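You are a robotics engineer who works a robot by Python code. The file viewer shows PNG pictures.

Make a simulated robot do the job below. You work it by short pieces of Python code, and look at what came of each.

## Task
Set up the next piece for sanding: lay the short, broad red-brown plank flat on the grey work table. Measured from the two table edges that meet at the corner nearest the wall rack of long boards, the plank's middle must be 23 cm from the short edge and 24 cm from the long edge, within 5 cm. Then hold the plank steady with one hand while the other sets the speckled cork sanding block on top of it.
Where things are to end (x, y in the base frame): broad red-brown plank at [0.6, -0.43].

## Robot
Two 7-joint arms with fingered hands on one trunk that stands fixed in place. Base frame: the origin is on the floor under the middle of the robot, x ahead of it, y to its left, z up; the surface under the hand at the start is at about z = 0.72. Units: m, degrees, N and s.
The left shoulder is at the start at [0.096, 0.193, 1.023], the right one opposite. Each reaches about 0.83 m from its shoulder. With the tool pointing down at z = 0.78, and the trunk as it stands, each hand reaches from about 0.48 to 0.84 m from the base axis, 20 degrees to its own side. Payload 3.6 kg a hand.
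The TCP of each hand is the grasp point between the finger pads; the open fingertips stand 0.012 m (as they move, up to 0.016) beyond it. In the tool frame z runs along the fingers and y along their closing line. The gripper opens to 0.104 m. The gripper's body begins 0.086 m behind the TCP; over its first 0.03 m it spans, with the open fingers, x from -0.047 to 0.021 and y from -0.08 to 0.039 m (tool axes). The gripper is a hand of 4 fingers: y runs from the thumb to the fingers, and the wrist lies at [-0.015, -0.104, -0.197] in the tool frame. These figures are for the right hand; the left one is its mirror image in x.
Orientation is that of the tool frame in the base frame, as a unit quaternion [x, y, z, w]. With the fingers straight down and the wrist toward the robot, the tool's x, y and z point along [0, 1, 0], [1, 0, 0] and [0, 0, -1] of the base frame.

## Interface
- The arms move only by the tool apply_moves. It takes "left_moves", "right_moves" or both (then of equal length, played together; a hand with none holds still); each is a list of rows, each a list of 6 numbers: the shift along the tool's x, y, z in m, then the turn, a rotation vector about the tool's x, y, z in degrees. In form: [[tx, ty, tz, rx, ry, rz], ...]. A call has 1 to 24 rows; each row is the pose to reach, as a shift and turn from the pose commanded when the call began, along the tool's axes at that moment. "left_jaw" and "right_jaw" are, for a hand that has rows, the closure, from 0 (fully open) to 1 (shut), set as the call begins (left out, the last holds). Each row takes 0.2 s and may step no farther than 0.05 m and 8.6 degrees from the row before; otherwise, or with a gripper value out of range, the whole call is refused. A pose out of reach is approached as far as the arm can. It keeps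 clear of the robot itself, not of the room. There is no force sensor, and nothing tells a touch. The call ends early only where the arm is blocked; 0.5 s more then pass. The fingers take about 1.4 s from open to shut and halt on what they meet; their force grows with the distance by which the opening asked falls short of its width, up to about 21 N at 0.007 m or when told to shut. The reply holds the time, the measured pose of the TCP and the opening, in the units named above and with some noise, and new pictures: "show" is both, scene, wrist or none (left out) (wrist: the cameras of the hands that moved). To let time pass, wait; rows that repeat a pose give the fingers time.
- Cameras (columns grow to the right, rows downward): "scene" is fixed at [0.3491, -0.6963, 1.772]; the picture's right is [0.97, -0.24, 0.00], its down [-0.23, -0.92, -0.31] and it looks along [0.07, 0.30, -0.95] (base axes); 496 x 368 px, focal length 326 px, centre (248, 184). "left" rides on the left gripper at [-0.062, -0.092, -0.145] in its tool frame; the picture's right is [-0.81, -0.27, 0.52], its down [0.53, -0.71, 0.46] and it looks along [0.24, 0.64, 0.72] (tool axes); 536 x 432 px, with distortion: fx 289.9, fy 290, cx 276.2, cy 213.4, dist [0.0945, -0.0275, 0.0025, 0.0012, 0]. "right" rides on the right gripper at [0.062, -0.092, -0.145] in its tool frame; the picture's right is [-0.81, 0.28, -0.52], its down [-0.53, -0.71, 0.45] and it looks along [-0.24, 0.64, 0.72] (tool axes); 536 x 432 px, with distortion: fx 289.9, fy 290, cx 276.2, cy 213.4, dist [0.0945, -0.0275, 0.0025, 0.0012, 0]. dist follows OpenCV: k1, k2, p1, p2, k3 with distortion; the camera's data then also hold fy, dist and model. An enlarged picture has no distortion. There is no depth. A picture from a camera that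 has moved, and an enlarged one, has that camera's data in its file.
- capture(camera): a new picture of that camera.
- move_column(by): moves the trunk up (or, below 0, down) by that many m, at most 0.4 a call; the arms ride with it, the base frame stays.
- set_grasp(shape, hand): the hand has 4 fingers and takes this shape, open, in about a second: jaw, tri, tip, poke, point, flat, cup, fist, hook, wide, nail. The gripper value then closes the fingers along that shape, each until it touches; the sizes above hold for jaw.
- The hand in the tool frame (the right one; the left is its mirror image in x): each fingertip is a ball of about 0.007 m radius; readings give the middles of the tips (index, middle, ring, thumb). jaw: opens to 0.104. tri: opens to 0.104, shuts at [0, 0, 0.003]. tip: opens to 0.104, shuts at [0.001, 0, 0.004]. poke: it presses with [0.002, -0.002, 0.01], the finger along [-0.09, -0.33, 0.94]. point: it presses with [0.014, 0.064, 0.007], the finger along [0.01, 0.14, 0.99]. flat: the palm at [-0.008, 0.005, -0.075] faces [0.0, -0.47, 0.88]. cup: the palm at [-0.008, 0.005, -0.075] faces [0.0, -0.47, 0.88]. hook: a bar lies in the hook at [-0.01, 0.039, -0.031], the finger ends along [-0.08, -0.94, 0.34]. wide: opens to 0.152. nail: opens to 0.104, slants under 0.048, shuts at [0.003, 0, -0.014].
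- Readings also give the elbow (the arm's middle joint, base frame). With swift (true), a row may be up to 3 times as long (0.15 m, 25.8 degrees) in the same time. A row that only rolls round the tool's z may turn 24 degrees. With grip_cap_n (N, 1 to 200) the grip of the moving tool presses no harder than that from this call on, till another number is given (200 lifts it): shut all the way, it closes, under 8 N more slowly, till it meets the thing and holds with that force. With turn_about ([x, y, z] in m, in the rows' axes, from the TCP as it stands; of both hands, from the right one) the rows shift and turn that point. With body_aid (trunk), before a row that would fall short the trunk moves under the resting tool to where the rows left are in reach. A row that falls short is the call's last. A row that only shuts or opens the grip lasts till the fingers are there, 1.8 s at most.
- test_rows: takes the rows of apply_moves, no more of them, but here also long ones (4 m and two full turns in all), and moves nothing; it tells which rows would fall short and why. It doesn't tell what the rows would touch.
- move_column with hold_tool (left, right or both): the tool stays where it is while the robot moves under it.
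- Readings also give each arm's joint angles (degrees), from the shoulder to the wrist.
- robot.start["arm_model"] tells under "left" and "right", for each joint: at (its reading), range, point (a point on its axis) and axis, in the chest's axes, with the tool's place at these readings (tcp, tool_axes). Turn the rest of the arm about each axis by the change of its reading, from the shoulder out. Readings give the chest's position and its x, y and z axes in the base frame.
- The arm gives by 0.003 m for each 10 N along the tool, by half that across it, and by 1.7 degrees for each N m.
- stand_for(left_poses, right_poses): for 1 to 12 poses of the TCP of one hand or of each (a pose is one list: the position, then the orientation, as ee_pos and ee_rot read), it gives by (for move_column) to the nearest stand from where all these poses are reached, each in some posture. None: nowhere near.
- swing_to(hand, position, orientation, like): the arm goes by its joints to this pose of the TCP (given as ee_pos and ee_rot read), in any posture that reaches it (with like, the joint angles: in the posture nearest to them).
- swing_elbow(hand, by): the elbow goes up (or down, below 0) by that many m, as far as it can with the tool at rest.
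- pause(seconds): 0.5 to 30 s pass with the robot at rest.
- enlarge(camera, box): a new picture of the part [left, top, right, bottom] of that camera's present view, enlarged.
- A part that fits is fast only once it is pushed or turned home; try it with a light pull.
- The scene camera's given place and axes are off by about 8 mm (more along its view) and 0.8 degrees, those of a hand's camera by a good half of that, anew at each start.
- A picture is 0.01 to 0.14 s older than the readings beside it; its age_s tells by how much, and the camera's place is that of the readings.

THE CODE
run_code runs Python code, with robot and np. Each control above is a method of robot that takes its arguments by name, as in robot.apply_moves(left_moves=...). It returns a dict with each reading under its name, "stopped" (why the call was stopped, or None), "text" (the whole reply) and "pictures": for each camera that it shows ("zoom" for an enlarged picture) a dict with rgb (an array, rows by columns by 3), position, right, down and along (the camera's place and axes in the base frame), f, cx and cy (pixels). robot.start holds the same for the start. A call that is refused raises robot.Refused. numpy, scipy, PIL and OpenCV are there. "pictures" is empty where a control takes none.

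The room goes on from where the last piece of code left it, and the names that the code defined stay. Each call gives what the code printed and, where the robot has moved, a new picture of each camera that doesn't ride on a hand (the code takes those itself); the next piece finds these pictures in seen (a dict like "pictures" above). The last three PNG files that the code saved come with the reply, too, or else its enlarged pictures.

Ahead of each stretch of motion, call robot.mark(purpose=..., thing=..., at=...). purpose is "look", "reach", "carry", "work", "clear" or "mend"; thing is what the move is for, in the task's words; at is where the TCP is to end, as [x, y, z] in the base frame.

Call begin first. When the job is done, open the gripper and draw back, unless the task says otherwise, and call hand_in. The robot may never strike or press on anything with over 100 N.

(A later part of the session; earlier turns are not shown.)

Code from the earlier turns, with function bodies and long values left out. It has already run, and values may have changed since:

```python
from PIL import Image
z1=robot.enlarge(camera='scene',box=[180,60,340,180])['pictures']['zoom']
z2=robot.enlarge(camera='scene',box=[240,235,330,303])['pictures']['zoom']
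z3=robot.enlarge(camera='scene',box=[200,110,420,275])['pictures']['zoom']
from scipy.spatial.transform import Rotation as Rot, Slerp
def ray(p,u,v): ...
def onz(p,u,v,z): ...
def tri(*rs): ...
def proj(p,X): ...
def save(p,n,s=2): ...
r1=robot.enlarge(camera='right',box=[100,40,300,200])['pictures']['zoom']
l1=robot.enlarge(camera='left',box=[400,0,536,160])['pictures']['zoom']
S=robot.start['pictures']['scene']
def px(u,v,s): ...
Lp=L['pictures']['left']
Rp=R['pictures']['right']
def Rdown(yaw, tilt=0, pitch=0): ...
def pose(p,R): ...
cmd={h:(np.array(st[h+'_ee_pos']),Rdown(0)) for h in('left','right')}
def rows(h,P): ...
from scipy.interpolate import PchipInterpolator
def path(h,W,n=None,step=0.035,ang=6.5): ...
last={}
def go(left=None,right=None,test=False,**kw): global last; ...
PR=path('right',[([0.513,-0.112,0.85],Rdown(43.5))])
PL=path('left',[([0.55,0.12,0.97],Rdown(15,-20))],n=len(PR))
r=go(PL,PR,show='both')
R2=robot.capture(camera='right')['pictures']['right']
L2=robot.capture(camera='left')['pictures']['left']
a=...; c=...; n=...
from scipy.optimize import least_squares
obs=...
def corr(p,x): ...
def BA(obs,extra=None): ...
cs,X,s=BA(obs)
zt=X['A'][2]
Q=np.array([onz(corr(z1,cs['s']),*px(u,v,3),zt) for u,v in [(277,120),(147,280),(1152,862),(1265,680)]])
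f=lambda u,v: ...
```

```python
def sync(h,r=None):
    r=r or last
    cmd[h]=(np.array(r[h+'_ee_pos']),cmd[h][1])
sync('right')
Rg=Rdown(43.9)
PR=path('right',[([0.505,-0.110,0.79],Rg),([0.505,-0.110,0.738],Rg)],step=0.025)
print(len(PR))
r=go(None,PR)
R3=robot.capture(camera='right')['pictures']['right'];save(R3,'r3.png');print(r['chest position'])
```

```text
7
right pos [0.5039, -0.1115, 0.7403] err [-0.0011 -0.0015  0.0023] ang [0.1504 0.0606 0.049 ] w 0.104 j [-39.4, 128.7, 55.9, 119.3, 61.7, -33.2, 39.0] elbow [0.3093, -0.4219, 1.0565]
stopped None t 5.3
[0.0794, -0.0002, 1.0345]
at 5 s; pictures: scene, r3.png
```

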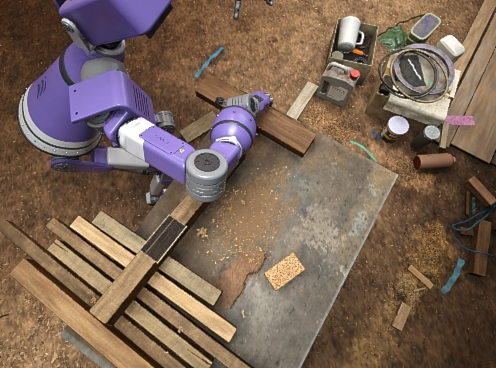

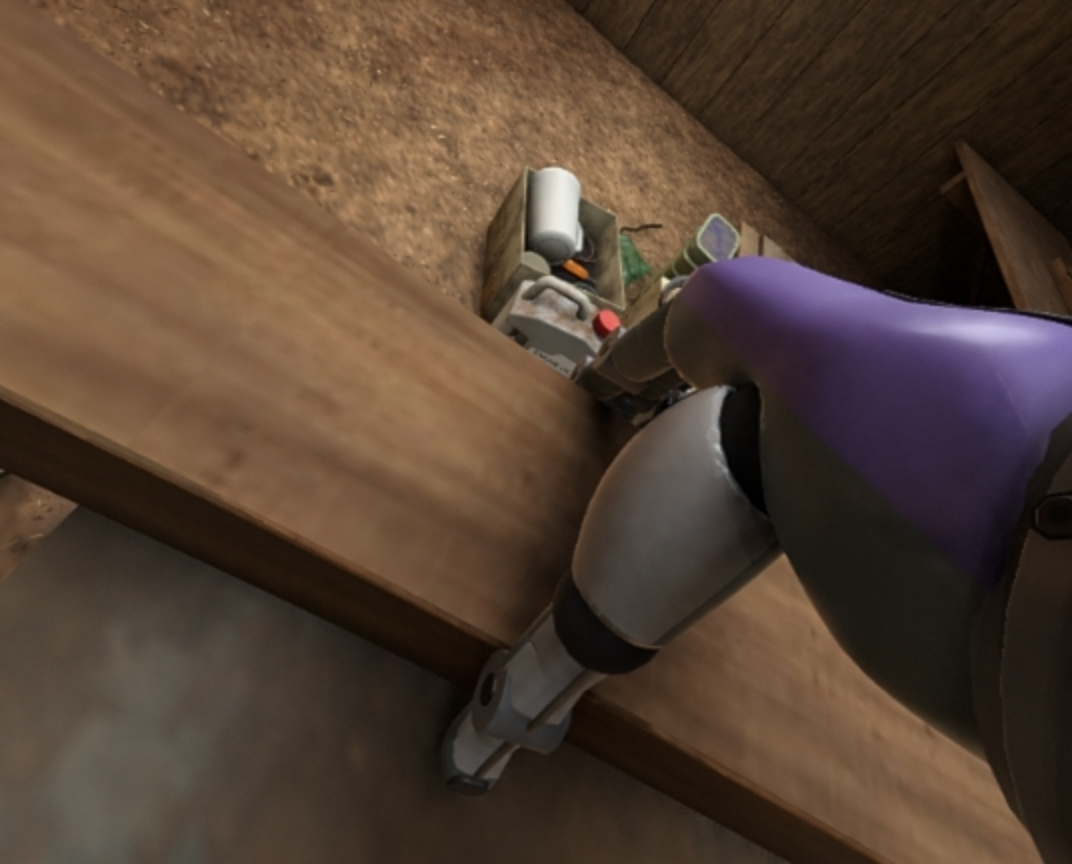

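```python
print(r['right_fingertips'])
Rc=corr(R3,cs['r']);p0=np.array(r['right_ee_pos'])
g=lambda u,v,z:Rg.inv().apply(onz(Rc,*px(u,v,2),z)-p0)
print('near top',g(0,385,.756),g(500,642,.756),g(870,860,.756))
print('far top',g(100,55,.756),g(480,315,.756),g(570,378,.756))
print('near bottom',g(80,503,.717),g(440,678,.717),g(760,850,.717))
zz=robot.enlarge(camera='right',box=[190,290,330,410])['pictures']['zoom'];save(zz,'zz.png')
```

```text
[[0.0062, 0.0582, 0.0031], [-0.0104, 0.0591, 0.0045], [-0.0279, 0.0585, -0.0003], [0.0, -0.062, 0.0013]]
near top [ 0.116  -0.0413 -0.0157] [ 0.0082 -0.0417 -0.0157] [-0.1132 -0.044  -0.0157]
far top [ 0.1619  0.0439 -0.0157] [ 0.0506  0.0455 -0.0157] [ 0.0154  0.0452 -0.0157]
near bottom [ 0.1033 -0.0424  0.0233] [ 0.0062 -0.0432  0.0233] [-0.1143 -0.044   0.0233]
at 5 s; pictures: zz.png
```

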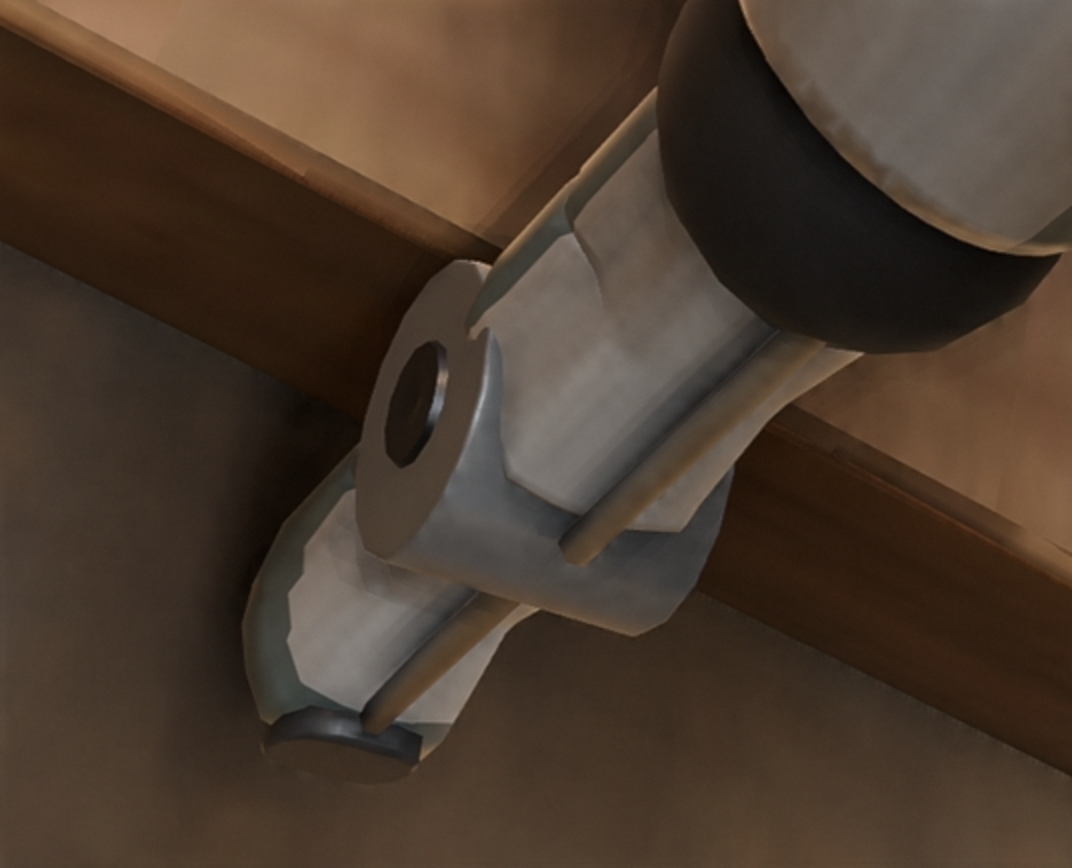

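```python
r=go(None,[cmd['right']],right_jaw=1.0)
print(r['right_fingertips'])
R4=robot.capture(camera='right')['pictures']['right'];save(R4,'r4.png')
zz=robot.enlarge(camera='right',box=[190,290,330,410])['pictures']['zoom'];save(zz,'zz.png')
```

```text
right pos [0.504, -0.1111, 0.7403] err [-0.001  -0.0011  0.0023] ang [ 0.1054 -0.0449 -0.0564] w 0.0915 j [-39.4, 128.7, 55.9, 119.3, 61.7, -33.1, 39.0] elbow [0.3065, -0.4207, 1.0605]
stopped None t 6.6
[[0.0053, 0.0463, 0.0041], [-0.0111, 0.0474, 0.0041], [-0.0271, 0.0459, -0.0004], [0.0, -0.061, 0.0004]]
at 7 s; pictures: scene, r4.png, zz.png
```

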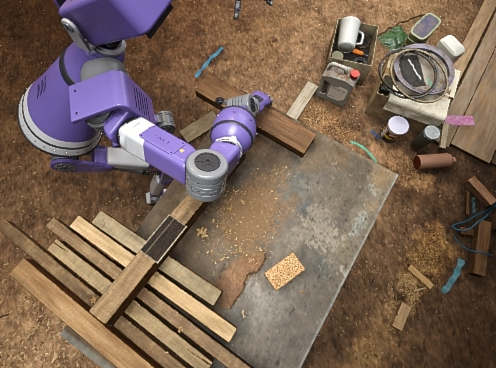

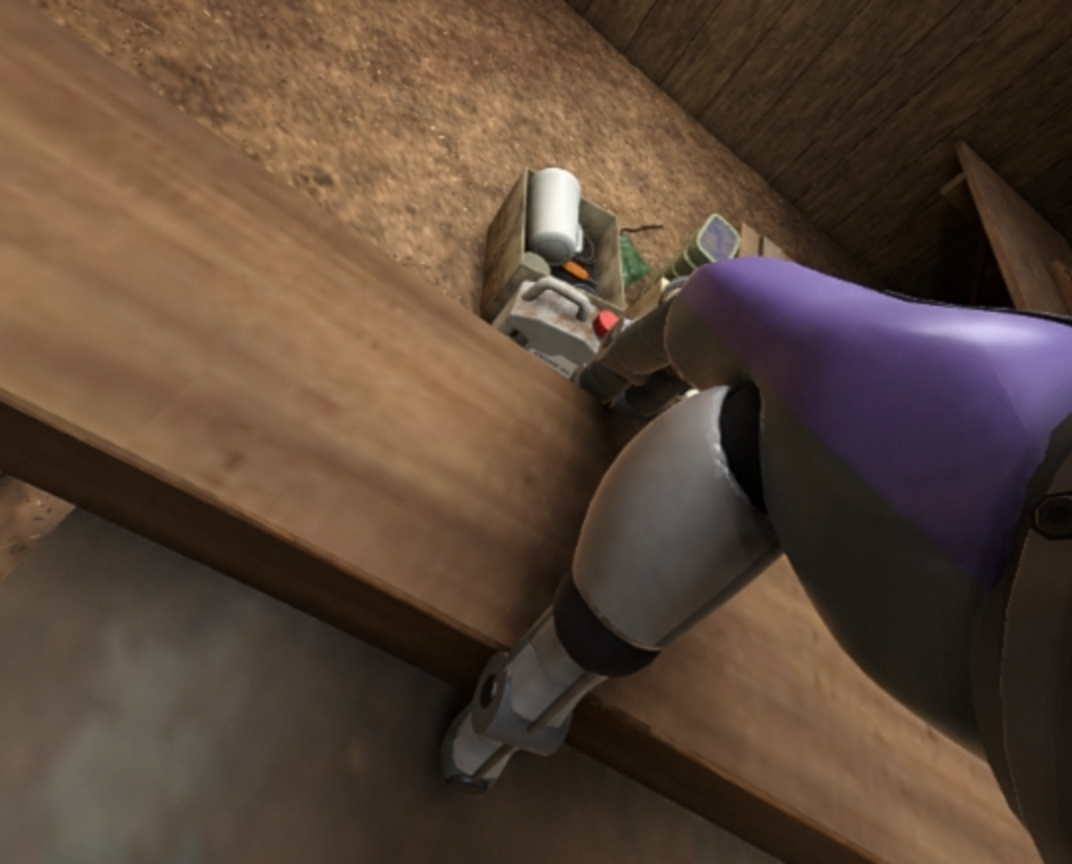

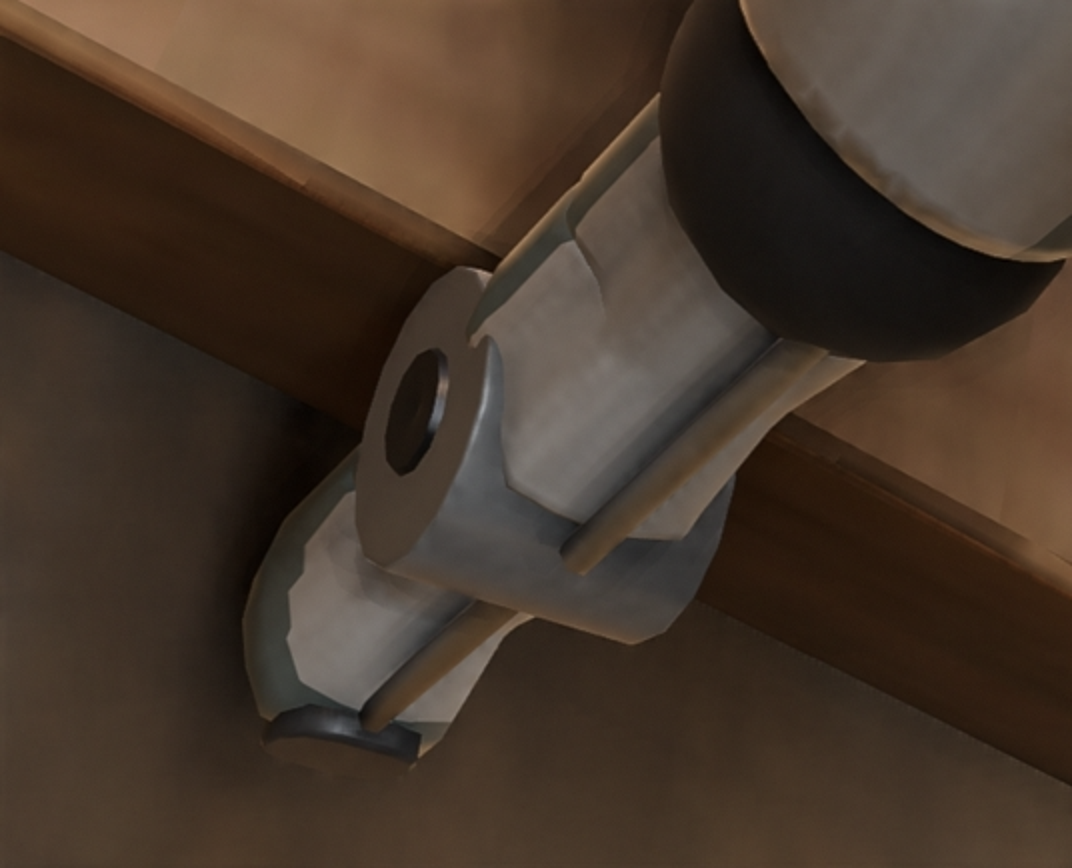

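```python
robot.mark(purpose='carry',thing='broad red-brown plank',at=[0.6,-0.43,0.74])
p=cmd['right'][0]
r=go(None,[(p+[0,0,dz],Rg) for dz in (0.004,0.011,0.02,0.03)])
print(r['right_fingertips'])
R5=robot.capture(camera='right')['pictures']['right'];save(R5,'r5.png')
zz=robot.enlarge(camera='scene',box=[180,60,340,180])['pictures']['zoom'];save(zz,'zz.png')
```

```text
right pos [0.5079, -0.1113, 0.7689] err [ 0.0029 -0.0013  0.0009] ang [0.     0.     0.0938] w 0.0834 j [-34.3, 128.0, 55.6, 120.4, 68.3, -34.5, 35.6] elbow [0.2996, -0.4266, 1.0769]
stopped None t 7.9
[[0.0059, 0.0473, 0.004], [-0.0111, 0.0474, 0.0041], [-0.0279, 0.0472, 0.0002], [0.0008, -0.0531, 0.0031]]
at 8 s; pictures: scene, r5.png, zz.png
```

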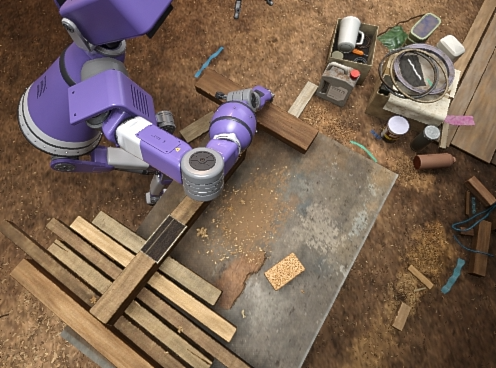

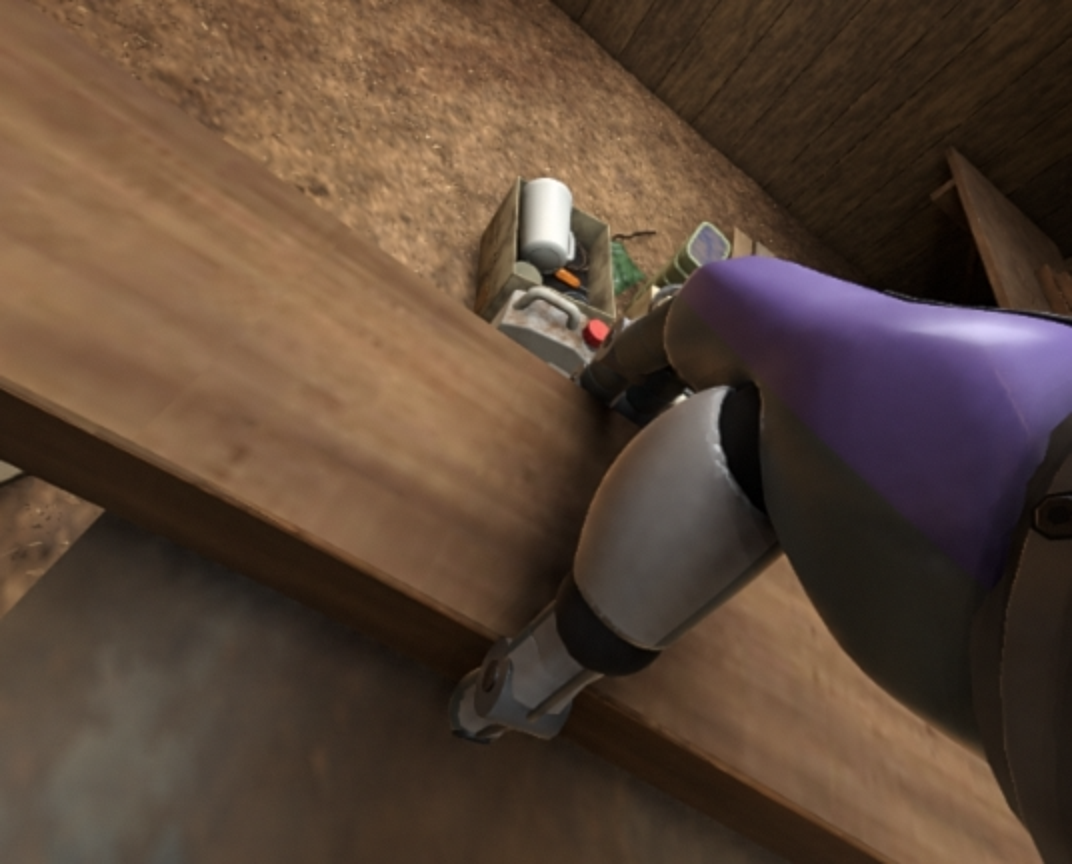

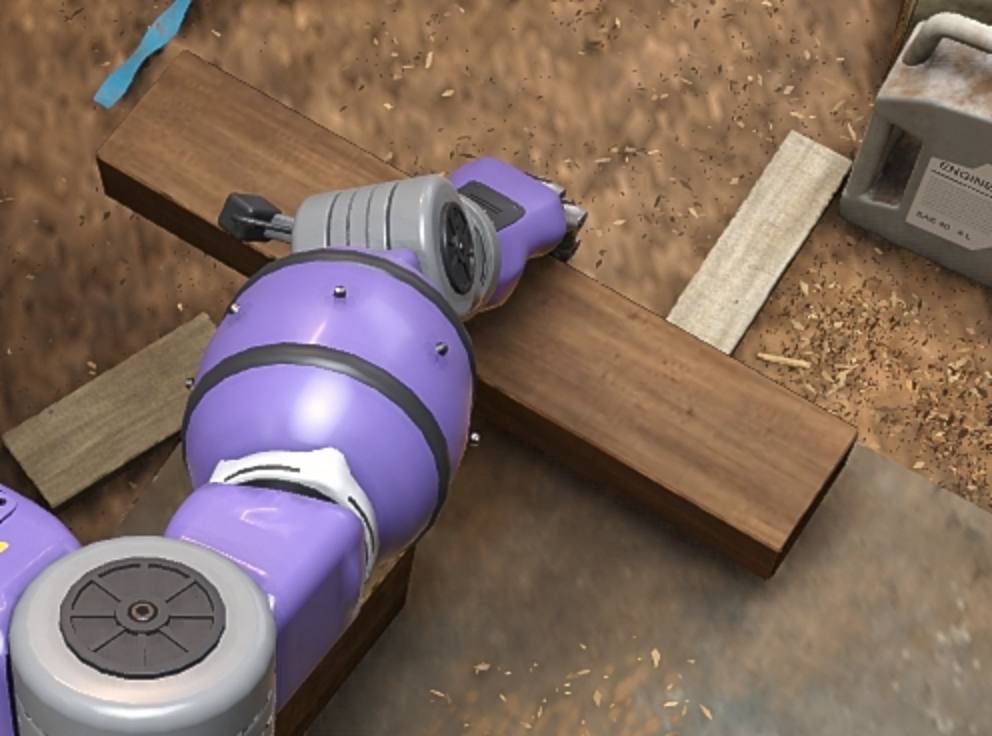

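```python
zc=corr(zz,cs['s']);p0=np.array(r['right_ee_pos'])
Q=np.array([onz(zc,*px(u,v,2),0.7845) for u,v in [(187,50),(96,154),(781,551),(858,429)]])
print(Q,Q.mean(0));off=Rg.inv().apply(Q.mean(0)-p0);print('centre in tool',off)
d=(Q[2]+Q[3]-Q[0]-Q[1]);print('dir',np.degrees(np.arctan2(d[1],d[0])))
sync('right');sync('left')
Rf=Rdown(14.5)
T=np.array([0.604,-0.432,0])-Rf.apply([off[0],off[1],0]);print(T)
PR=path('right',[([0.555,-0.18,0.795],Rdown(37)),([0.60,-0.33,0.795],Rdown(22)),([T[0],T[1],0.772],Rf)],step=0.028,ang=4)
PR+=[(np.array([T[0],T[1],z]),Rf) for z in (0.757,0.747,0.742,0.739)]
for p,R in PR:
    o=[]
    for b in ([0.447,-0.254,0],[0.412,-0.217,0],[0.53,-0.675,0],[0.508,-0.618,0]):
        q=R.inv().apply(np.array(b)-p);o.append(np.hypot(max(abs(q[0])-.23,0),max(abs(q[1])-.045,0)))
    print(p,np.round(o,3))
RL=Rdown(14.5,-20)
PL=path('left',[([0.555,-0.205,0.86],RL)],n=len(PR))
go(PL,PR,test=True)
```

```text
[[ 0.386   0.0815  0.7845]
 [ 0.3213  0.023   0.7845]
 [ 0.6366 -0.3056  0.7845]
 [ 0.6983 -0.2448  0.7845]] [ 0.5105 -0.1115  0.7845]
centre in tool [-0.0019  0.0018 -0.0156]
dir -46.21230132589241
[ 0.6018 -0.4306  0.    ]
[ 0.5164 -0.1214  0.7746] [0.096 0.097 0.371 0.325]
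[ 0.5266 -0.1341  0.7815] [0.094 0.096 0.358 0.313]
[ 0.5377 -0.1494  0.7885] [0.092 0.095 0.342 0.3  ]
[ 0.5486 -0.1672  0.7938] [0.089 0.093 0.324 0.284]
[ 0.5583 -0.1874  0.795 ] [0.084 0.091 0.304 0.265]
[ 0.5682 -0.2101  0.795 ] [0.08  0.089 0.28  0.244]
[ 0.578  -0.2348  0.795 ] [0.077 0.088 0.255 0.222]
[ 0.587  -0.2607  0.795 ] [0.075 0.087 0.23  0.201]
[ 0.5941 -0.2869  0.795 ] [0.072 0.088 0.205 0.181]
[ 0.5987 -0.3126  0.795 ] [0.07  0.087 0.18  0.161]
[ 0.6002 -0.3371  0.7948] [0.067 0.086 0.156 0.144]
[ 0.6008 -0.3601  0.792 ] [0.064 0.084 0.135 0.13 ]
[ 0.6013 -0.3815  0.7872] [0.062 0.084 0.117 0.117]
[ 0.6016 -0.4006  0.7816] [0.061 0.084 0.103 0.107]
[ 0.6017 -0.4172  0.7763] [0.061 0.085 0.093 0.099]
[ 0.6018 -0.4306  0.772 ] [0.061 0.089 0.086 0.093]
[ 0.6018 -0.4306  0.757 ] [0.061 0.089 0.086 0.093]
[ 0.6018 -0.4306  0.747 ] [0.061 0.089 0.086 0.093]
[ 0.6018 -0.4306  0.742 ] [0.061 0.089 0.086 0.093]
[ 0.6018 -0.4306  0.739 ] [0.061 0.089 0.086 0.093]
20 every row is in reach
left fingertips at the last pose, as now bent (base frame): [[0.614, -0.197, 0.859], [0.611, -0.181, 0.852], [0.607, -0.164, 0.85], [0.499, -0.22, 0.858]]
right fingertips at the last pose, as now bent (base frame): [[0.644, -0.412, 0.736], [0.648, -0.429, 0.736], [0.652, -0.445, 0.74], [0.548, -0.442, 0.737]]
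at 8 s; pictures: scene
```

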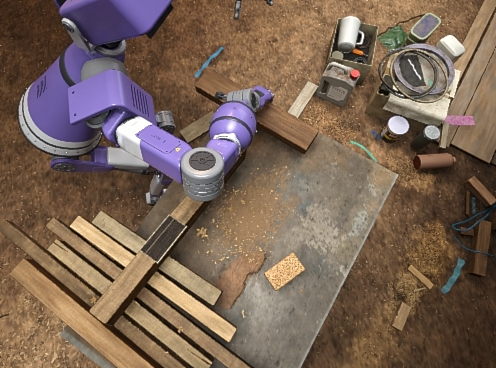

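```python
robot.mark(purpose='carry',thing='broad red-brown plank',at=[0.602,-0.431,0.739])
r=go(PL,PR)
print(r['right_fingertips'],r['chest position'])
R6=robot.capture(camera='right')['pictures']['right'];save(R6,'r6.png')
L6=robot.capture(camera='left')['pictures']['left'];save(L6,'l6.png')
z6=robot.enlarge(camera='scene',box=[200,130,420,295])['pictures']['zoom'];save(z6,'z6.png',3)
```

```text
left pos [0.5564, -0.2037, 0.8593] err [ 0.0014  0.0013 -0.0007] ang [ 0.1394 -0.0316  0.19  ] w 0.1036 j [126.1, -5.2, -85.9, 84.6, 48.2, -86.6, 110.9] elbow [0.4045, 0.1336, 1.0205]
right pos [0.6001, -0.4296, 0.7424] err [-0.0017  0.001   0.0034] ang [ 0.1521 -0.5528 -0.0287] w 0.0847 j [-39.4, 110.5, 55.0, 79.9, 107.2, -32.1, -12.5] elbow [0.2288, -0.4747, 1.0357]
stopped None t 12.4
[[0.0054, 0.0462, 0.0043], [-0.0112, 0.0461, 0.0054], [-0.0268, 0.0463, 0.0012], [-0.0002, -0.0544, 0.0034]] [0.081, -0.0003, 1.033]
at 12 s; pictures: scene, r6.png, l6.png, z6.png
```

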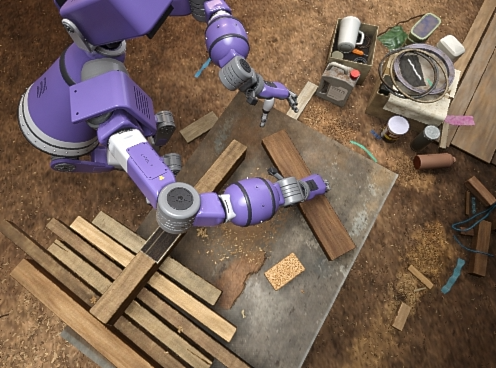

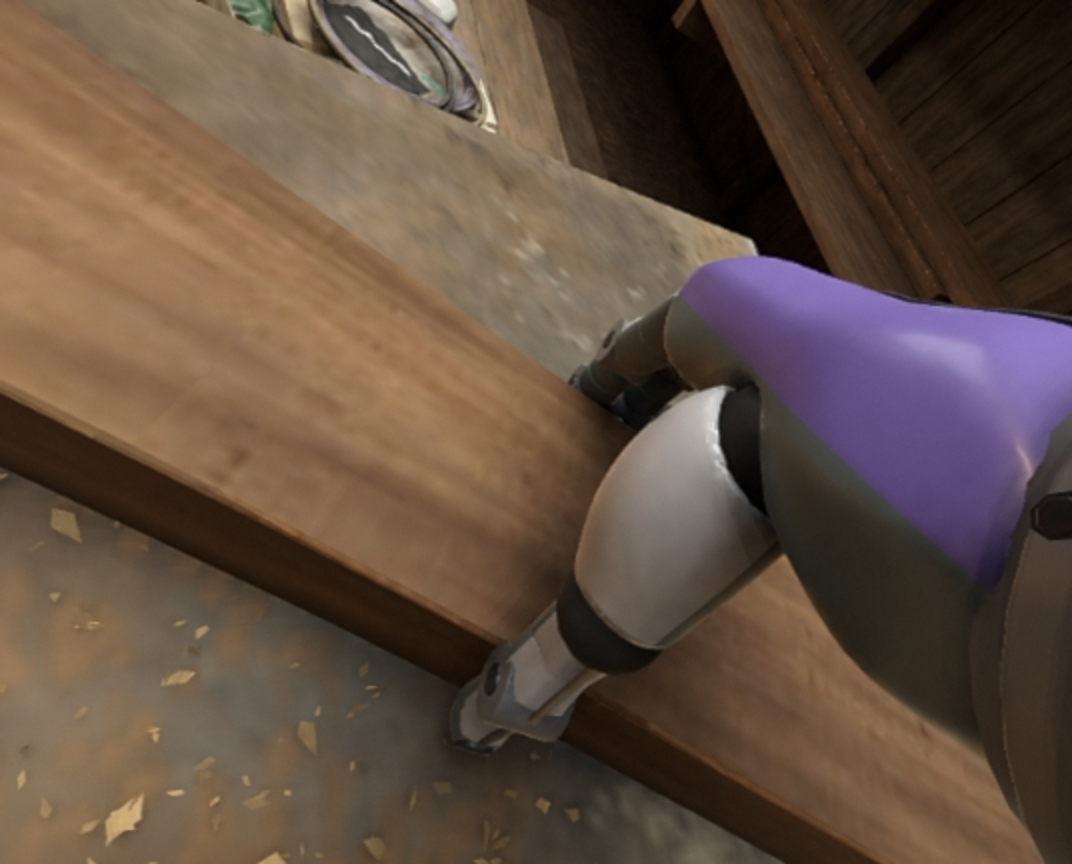

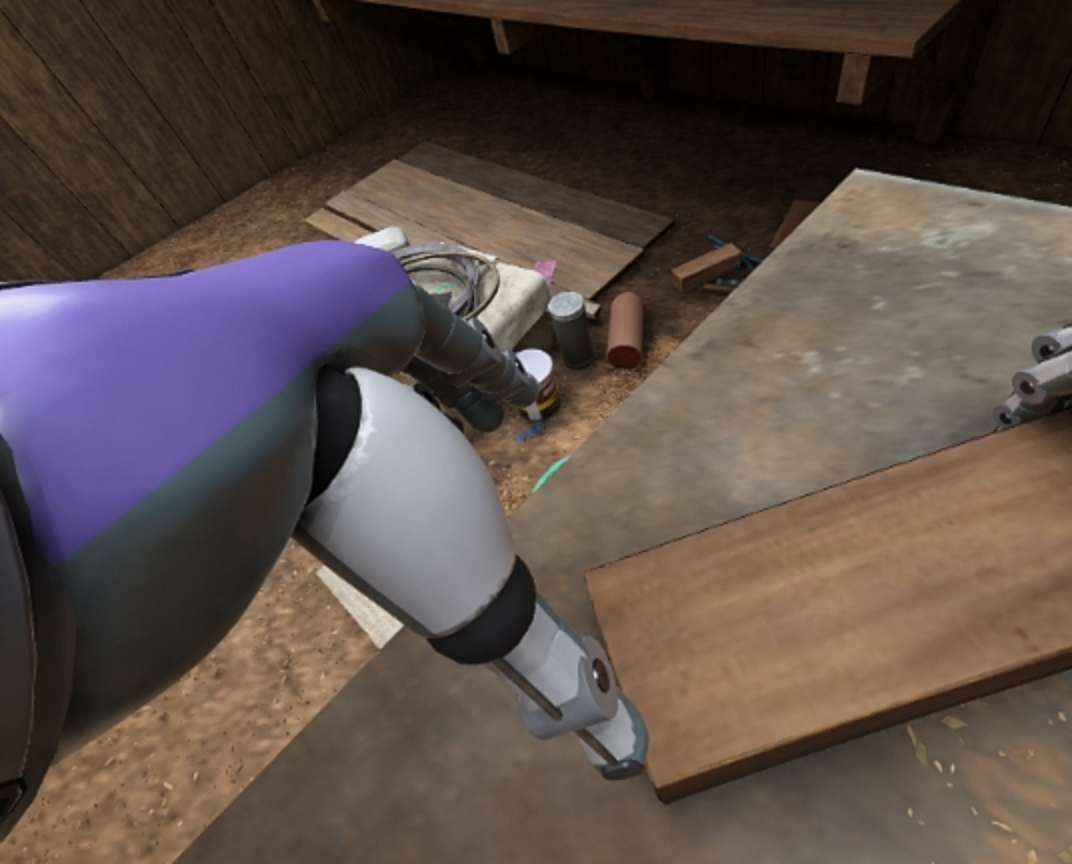

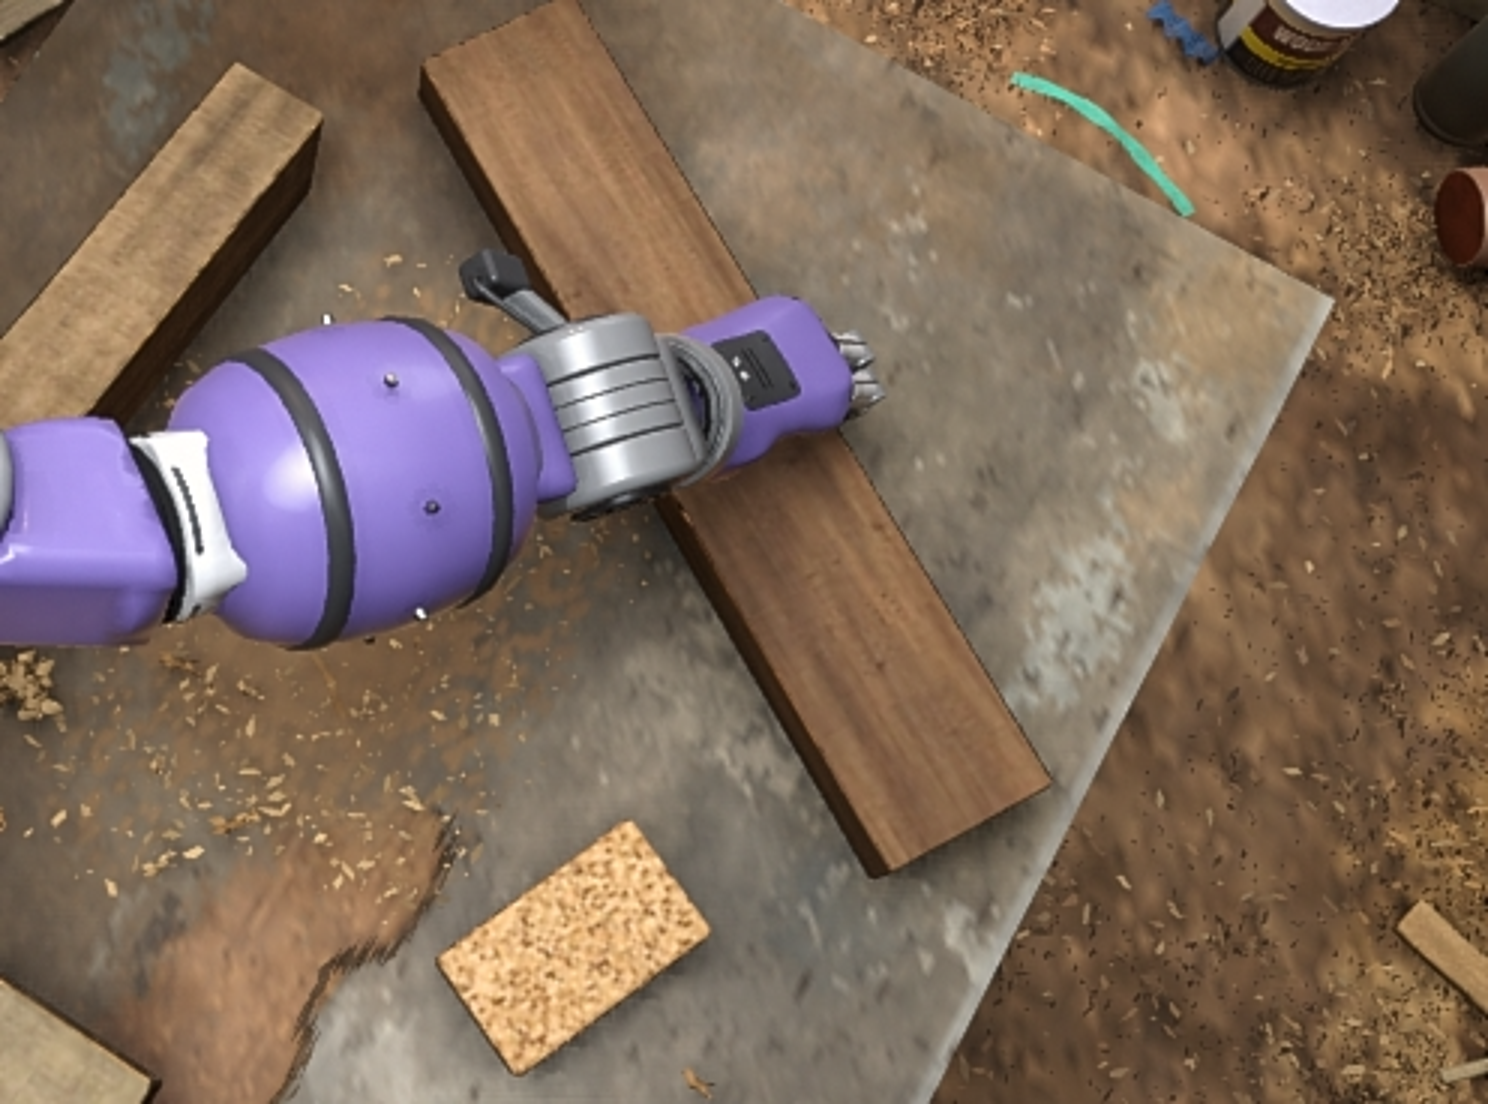

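```python
zc=corr(z6,cs['s'])
Q=np.array([onz(zc,*px(u,v,3),0.756) for u,v in [(571,-9),(422,63),(891,872),(1053,784)]])
pc=Q.mean(0);d=(Q[2]+Q[3]-Q[0]-Q[1]);th=np.degrees(np.arctan2(d[1],d[0]));print(Q,pc,th)
Cc=X['C'];vd=X['D']-Cc;vd[2]=0;vd/=np.linalg.norm(vd);ud=np.array([-vd[1],vd[0],0]);print('from short edge',(pc-Cc)@ud,'from long edge',(pc-Cc)@vd)
ax=np.array([np.cos(np.radians(th)),np.sin(np.radians(th)),0]);nx=np.array([-ax[1],ax[0],0])
for cam,nm in((corr(L6,cs['l']),'corr'),(L6,'raw')):
    f=lambda u,v:np.round([(onz(cam,*px(u,v,2),.756)-pc)@ax,(onz(cam,*px(u,v,2),.756)-pc)@nx],4)
    print(nm,f(585,571),f(1000,430),'|',f(657,789),f(1070,647))
print('C from left',onz(corr(L6,cs['l']),*px(856,169,2),.7168))
zb=corr(z2,cs['s'])
for z in (.74,.75):
    B4=np.array([onz(zb,u,v,z) for u,v in [(291,94),(358,186),(202,303),(135,208)]]);print(B4,B4.mean(0))
print('block corner',tri(ray(zb,358,186),ray(corr(Rp,cs['r']),*px(680,655,2))))
d=B4[0]+B4[1]-B4[2]-B4[3];print(np.degrees(np.arctan2(d[1],d[0])),np.linalg.norm(d)/2,np.linalg.norm(B4[0]+B4[3]-B4[1]-B4[2])/2)
print(proj(corr(Rp,cs['r']),B4[2])*2,proj(corr(Rp,cs['r']),B4[1])*2,proj(corr(Rp,cs['r']),B4[3])*2)
Image.fromarray(Rp['rgb'][280:370,270:380]).resize((990,810),Image.BICUBIC).save('c.png')
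```

```text
[[ 0.5917 -0.1997  0.756 ]
 [ 0.5064 -0.2223  0.756 ]
 [ 0.6179 -0.6647  0.756 ]
 [ 0.7028 -0.6436  0.756 ]] [ 0.6047 -0.4326  0.756 ] -75.9008566566601
from short edge 0.2303494918740716 from long edge 0.24106947841282403
corr [-0.2281  0.0447] [-0.023   0.0445] | [-0.2286 -0.0453] [-0.0687 -0.0442]
raw [-0.2285  0.0453] [-0.0244  0.0437] | [-0.2294 -0.0447] [-0.0702 -0.0444]
C from left [ 0.9399 -0.44    0.7168]
[[ 0.5112 -0.6141  0.74  ]
 [ 0.5345 -0.6722  0.74  ]
 [ 0.4324 -0.7133  0.74  ]
 [ 0.4083 -0.6554  0.74  ]] [ 0.4716 -0.6637  0.74  ]
[[ 0.5096 -0.6148  0.75  ]
 [ 0.5326 -0.6724  0.75  ]
 [ 0.4315 -0.7131  0.75  ]
 [ 0.4077 -0.6557  0.75  ]] [ 0.4704 -0.664   0.75  ]
block corner (array([ 0.4865, -0.6928,  0.7438]), [0.0507, 0.0507])
21.896836439821808 0.10936902877891287 0.06204370000877228
[690.8492 662.8648] [668.7777 531.3715] [629.1784 659.5242]
at 12 s; pictures: c.png
```

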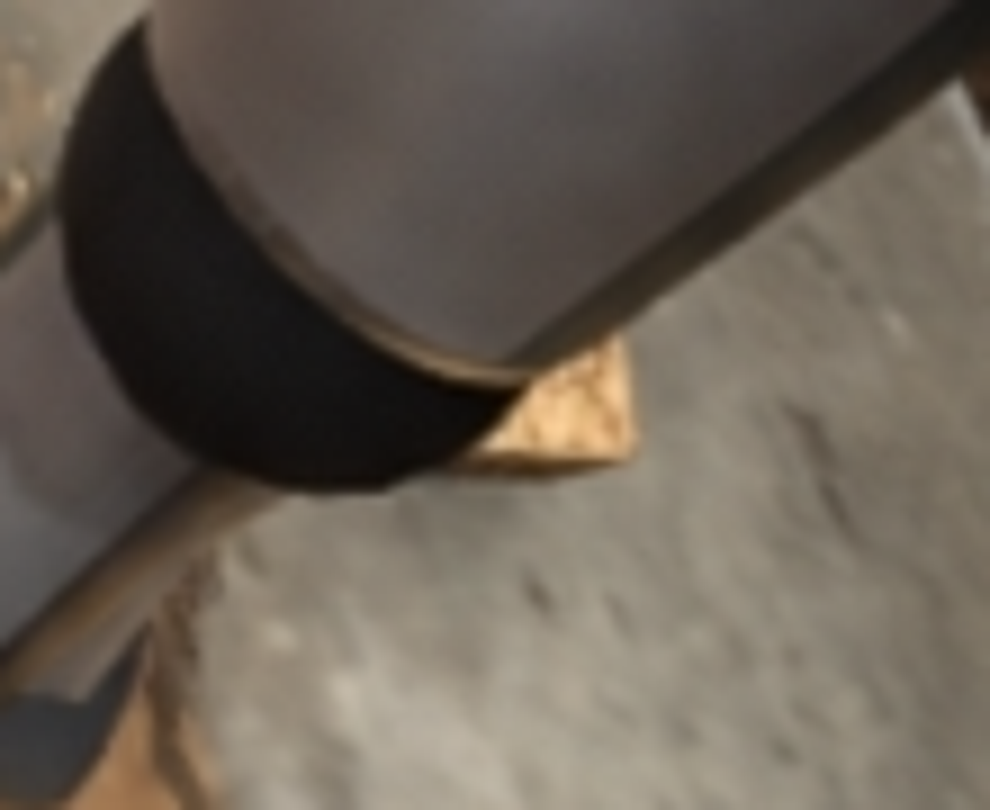

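```python
print('block corner',tri(ray(zb,202,303),ray(corr(Rp,cs['r']),340.3,330.6)))
sync('left')
RL=Rdown(14.1,-20)
GL=pc-0.165*ax-0.004*nx;GL[2]=0.746
Rb=Rdown(-68.1)
pr=cmd['right'][0]
PR=path('right',[(pr+[0,0,0.05],Rf),([0.55,-0.53,0.835],Rdown(-20)),([0.469,-0.663,0.815],Rb)],step=0.033,ang=7)
PL=path('left',[(GL-0.05*RL.apply([0,0,1]),RL),(GL,RL)],n=len(PR))
for (p,R),(q,_) in zip(PR,PL):print(p,q)
go(PL,PR,test=True)
```

```text
block corner (array([ 0.4334, -0.7128,  0.7384]), [0.0011, 0.0011])
[ 0.6018 -0.4306  0.7582] [ 0.5564 -0.2077  0.8559]
[ 0.6018 -0.4306  0.7792] [ 0.5564 -0.2124  0.8516]
[ 0.6015 -0.4312  0.7933] [ 0.5564 -0.2177  0.8465]
[ 0.5977 -0.4387  0.8048] [ 0.5564 -0.2234  0.8407]
[ 0.5897 -0.4544  0.8157] [ 0.5564 -0.2293  0.8343]
[ 0.5785 -0.4763  0.8249] [ 0.5564 -0.2351  0.8272]
[ 0.5656 -0.5012  0.8316] [ 0.5564 -0.2408  0.8197]
[ 0.5531 -0.5245  0.8348] [ 0.5564 -0.2462  0.8118]
[ 0.5423 -0.5437  0.835 ] [ 0.5564 -0.2512  0.8037]
[ 0.5315 -0.5624  0.8347] [ 0.5565 -0.2556  0.7956]
[ 0.5208 -0.5805  0.8339] [ 0.5566 -0.2596  0.7874]
[ 0.5104 -0.5979  0.8324] [ 0.557  -0.2631  0.7792]
[ 0.5004 -0.6141  0.8301] [ 0.5577 -0.2661  0.7713]
[ 0.491  -0.629   0.8269] [ 0.5585 -0.2687  0.7638]
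[ 0.4825 -0.6423  0.8231] [ 0.5593 -0.2707  0.7569]
[ 0.4751 -0.6537  0.819 ] [ 0.56   -0.2723  0.7509]
[ 0.469 -0.663  0.815] [ 0.5606 -0.2735  0.746 ]
17 every row is in reach
left fingertips at the last pose, as now bent (base frame): [[0.618, -0.267, 0.746], [0.615, -0.252, 0.739], [0.612, -0.235, 0.737], [0.503, -0.29, 0.745]]
right fingertips at the last pose, as now bent (base frame): [[0.49, -0.703, 0.812], [0.474, -0.709, 0.811], [0.459, -0.715, 0.815], [0.447, -0.612, 0.813]]
at 12 s; pictures: scene
```

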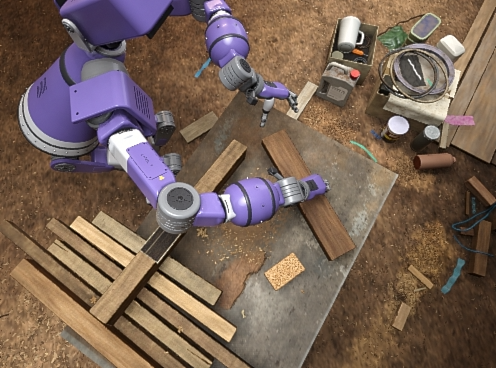

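```python
robot.mark(purpose='clear',thing='broad red-brown plank',at=[0.602,-0.431,0.79])
r=go(None,[cmd['right']],right_jaw=0.0)
print(r['right_fingertips'])
if r['right_width']>0.1:
    robot.mark(purpose='reach',thing='speckled cork sanding block',at=[0.469,-0.663,0.815])
    r=go(PL,PR)
    print(r['left_fingertips'],r['chest position'])
    R7=robot.capture(camera='right')['pictures']['right'];save(R7,'r7.png')
    L7=robot.capture(camera='left')['pictures']['left'];save(L7,'l7.png')
```

```text
right pos [0.6008, -0.4298, 0.7398] err [-0.001   0.0008  0.0008] ang [-0.1403 -0.1812 -0.1193] w 0.1029 j [-39.7, 110.9, 54.8, 79.5, 107.4, -32.2, -12.5] elbow [0.2307, -0.4749, 1.036]
stopped None t 14.1
[[0.0062, 0.0586, 0.003], [-0.0108, 0.0584, 0.0041], [-0.0283, 0.0599, 0.0013], [-0.0001, -0.0615, 0.0013]]
left pos [0.5609, -0.2746, 0.7475] err [ 0.0003 -0.0011  0.0015] ang [ 0.2152  0.1192 -0.0141] w 0.1036 j [113.1, -20.0, -92.3, 61.5, 37.1, -75.2, 110.0] elbow [0.374, 0.0597, 0.9559]
right pos [0.4667, -0.6635, 0.8145] err [-0.0023 -0.0005 -0.0005] ang [-0.2032 -0.156   0.1133] w 0.0961 j [-13.2, 91.6, 47.2, 81.3, 57.4, -70.3, 67.3] elbow [0.1347, -0.5045, 1.0258]
stopped None t 17.9
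[[-0.0058, 0.058, 0.0033], [0.0109, 0.0582, 0.0042], [0.0288, 0.0603, 0.0004], [0.0002, -0.059, 0.0023]] [0.0809, -0.0, 1.0327]
at 20 s; pictures: scene, r7.png, l7.png
```

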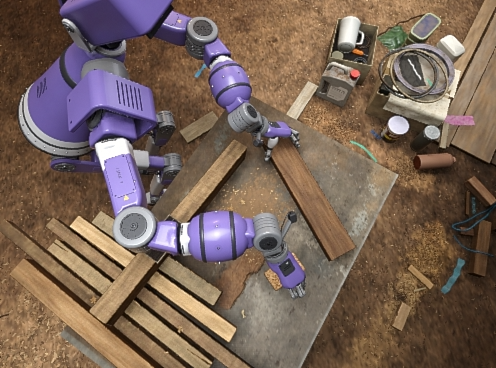

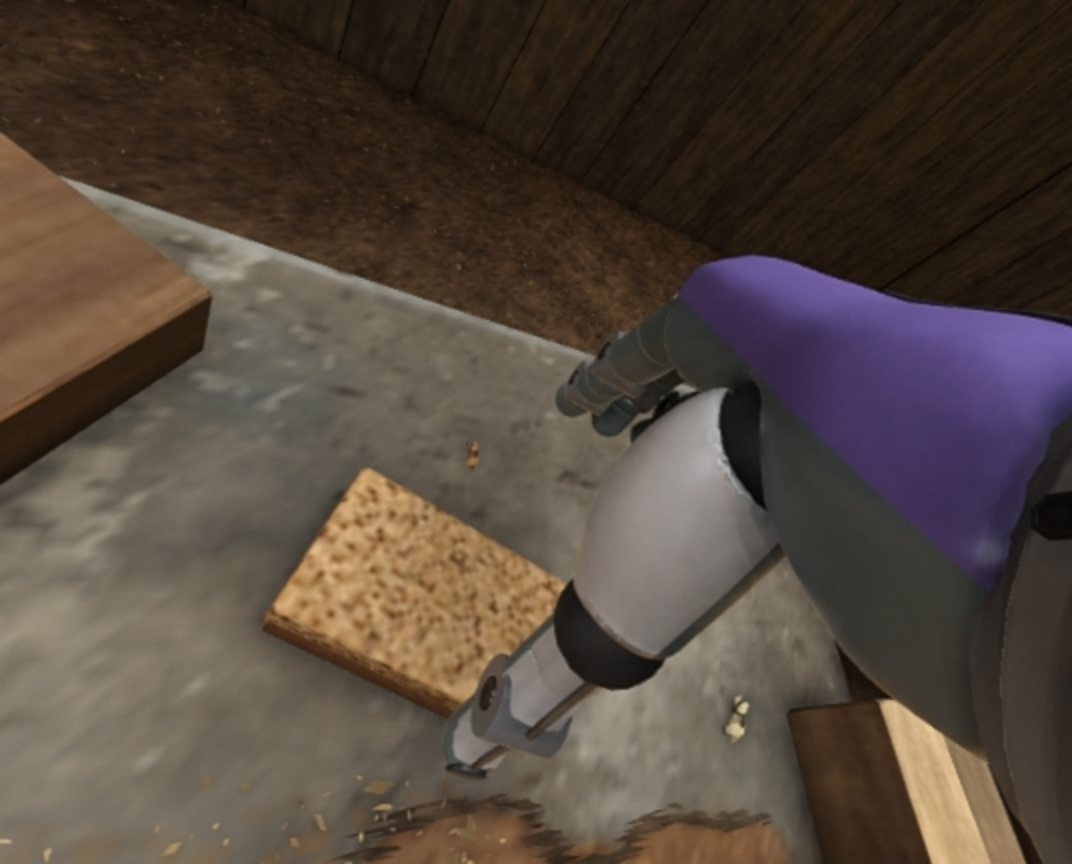

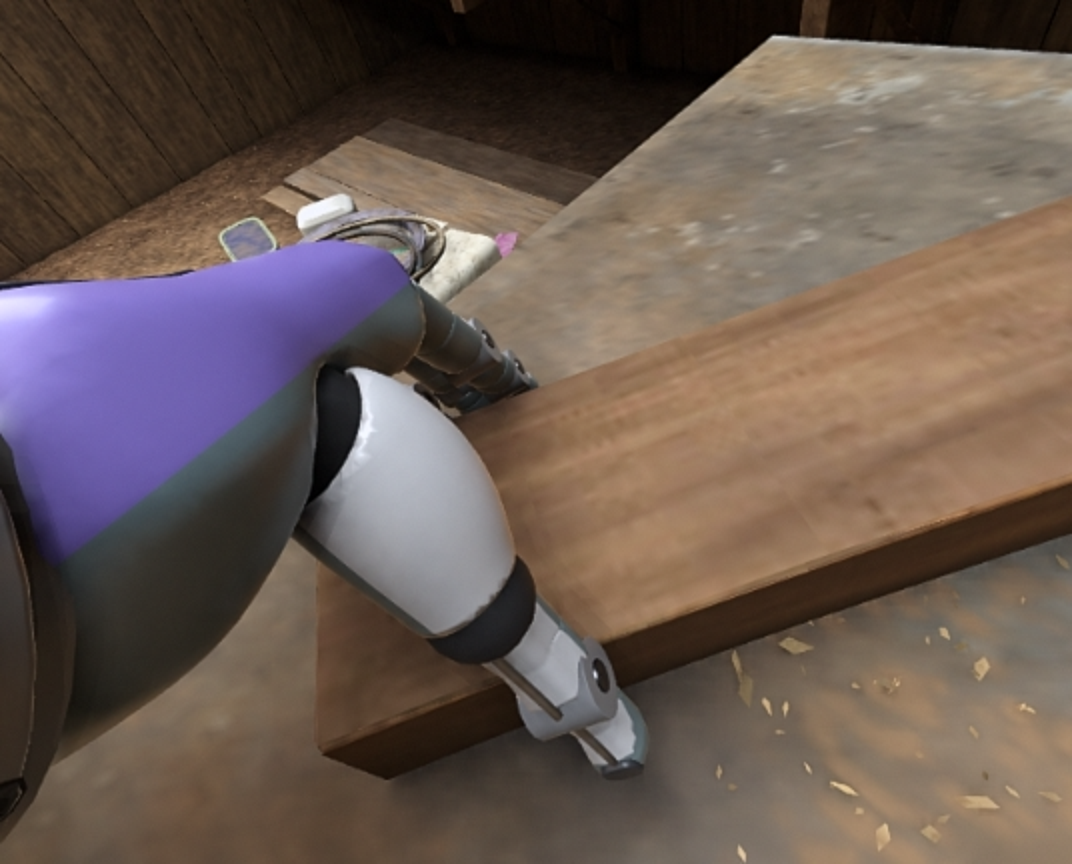

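```python
print(r['right_fingertips'])
q=robot.capture(camera='right');print(q.get('right_fingertips'),q.get('right_width'),q.get('right_ee_pos'))
R7=q['pictures']['right']
Rc=corr(R7,cs['r'])
k1=tri(ray(zb,358,186),ray(Rc,*px(368,466,2)));k0=tri(ray(zb,291,94),ray(Rc,*px(268,607,2)));print(k0,k1)
print('bottom',onz(Rc,*px(262,629,2),.7168),onz(Rc,*px(447,718,2),.7168))
for z in (.738,.742,.746):
    print(z,[onz(Rc,*px(u,v,2),z) for u,v in [(268,607),(368,466),(565,583),(462,702)]])
print('plank corner',tri(ray(Rc,*px(212,293,2)),ray(zc,*px(891,872,3))),onz(Rc,*px(203,349,2),.7168))
zr=robot.enlarge(camera='right',box=[110,210,310,380])['pictures']['zoom'];save(zr,'zr.png')
```

```text
[[0.0062, 0.0567, 0.003], [-0.0108, 0.0584, 0.0041], [-0.0283, 0.0599, 0.0013], [-0.0002, -0.0594, 0.0008]]
None None None
(array([ 0.5094, -0.6139,  0.7414]), [0.0015, 0.0015]) (array([ 0.5314, -0.6723,  0.7426]), [0.0025, 0.0025])
bottom [ 0.505  -0.614   0.7168] [ 0.4324 -0.6426  0.7168]
0.738 [array([ 0.5082, -0.6143,  0.738 ]), array([ 0.5297, -0.6745,  0.738 ]), array([ 0.4349, -0.7112,  0.738 ]), array([ 0.4368, -0.6427,  0.738 ])]
0.742 [array([ 0.5079, -0.6133,  0.742 ]), array([ 0.529 , -0.6723,  0.742 ]), array([ 0.4359, -0.7084,  0.742 ]), array([ 0.4378, -0.6411,  0.742 ])]
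0.746 [array([ 0.5075, -0.6123,  0.746 ]), array([ 0.5283, -0.6702,  0.746 ]), array([ 0.4369, -0.7056,  0.746 ]), array([ 0.4387, -0.6396,  0.746 ])]
plank corner (array([ 0.6175, -0.6655,  0.751 ]), [0.0019, 0.0019]) [ 0.6133 -0.6644  0.7168]
at 22 s; pictures: zr.png
```

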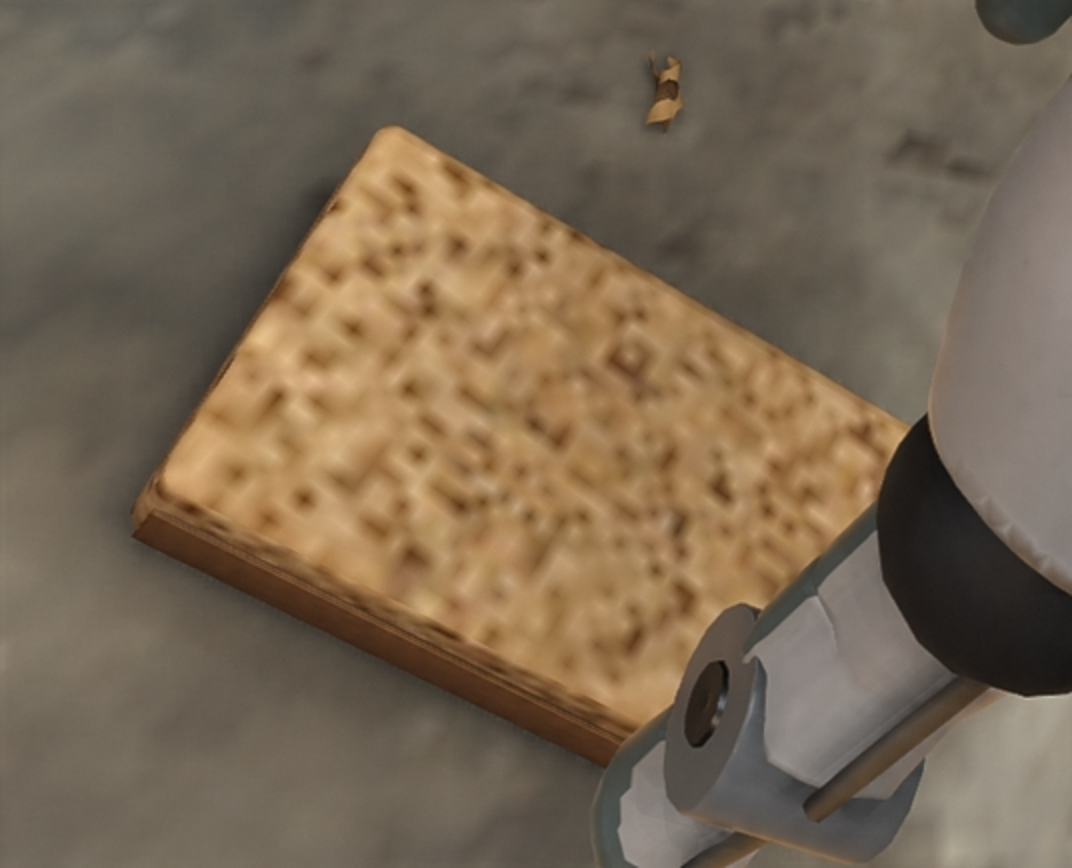

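```python
sync('right')
Rb=Rdown(-68.3)
bc=np.array([0.4685,-0.6625,0.734])
G=bc+Rb.apply([0.004,-0.001,0])
PR=path('right',[(G+[0,0,0.035],Rb),(G,Rb)],step=0.02)
PL=[cmd['left']]*len(PR)
robot.mark(purpose='reach',thing='broad red-brown plank (left hand steadies it) and speckled cork sanding block',at=[float(x) for x in G])
r=go(PL,PR,left_jaw=1.0)
print(r['left_fingertips'],r['right_fingertips'])
R8=robot.capture(camera='right')['pictures']['right'];save(R8,'r8.png')
L8=robot.capture(camera='left')['pictures']['left'];save(L8,'l8.png')
```

```text
left pos [0.5608, -0.2746, 0.7476] err [ 0.0002 -0.0011  0.0016] ang [ 0.1458  0.0302 -0.0019] w 0.0819 j [113.2, -20.0, -92.3, 61.6, 37.0, -75.2, 110.0] elbow [0.374, 0.0597, 0.9559]
right pos [0.4716, -0.6598, 0.7346] err [-0.0002  0.0003  0.0006] ang [-0.0909 -0.1341  0.3133] w 0.0961 j [-22.9, 96.5, 38.4, 78.4, 58.7, -55.9, 78.6] elbow [0.1532, -0.5005, 1.029]
stopped None t 24.5
[[-0.0061, 0.0485, 0.0045], [0.0116, 0.0497, 0.0043], [0.0278, 0.0488, -0.0003], [0.0003, -0.0488, 0.0028]] [[0.0062, 0.0567, 0.003], [-0.0108, 0.0584, 0.0041], [-0.0283, 0.0599, 0.0013], [-0.0002, -0.0594, 0.0008]]
at 26 s; pictures: scene, r8.png, l8.png
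```

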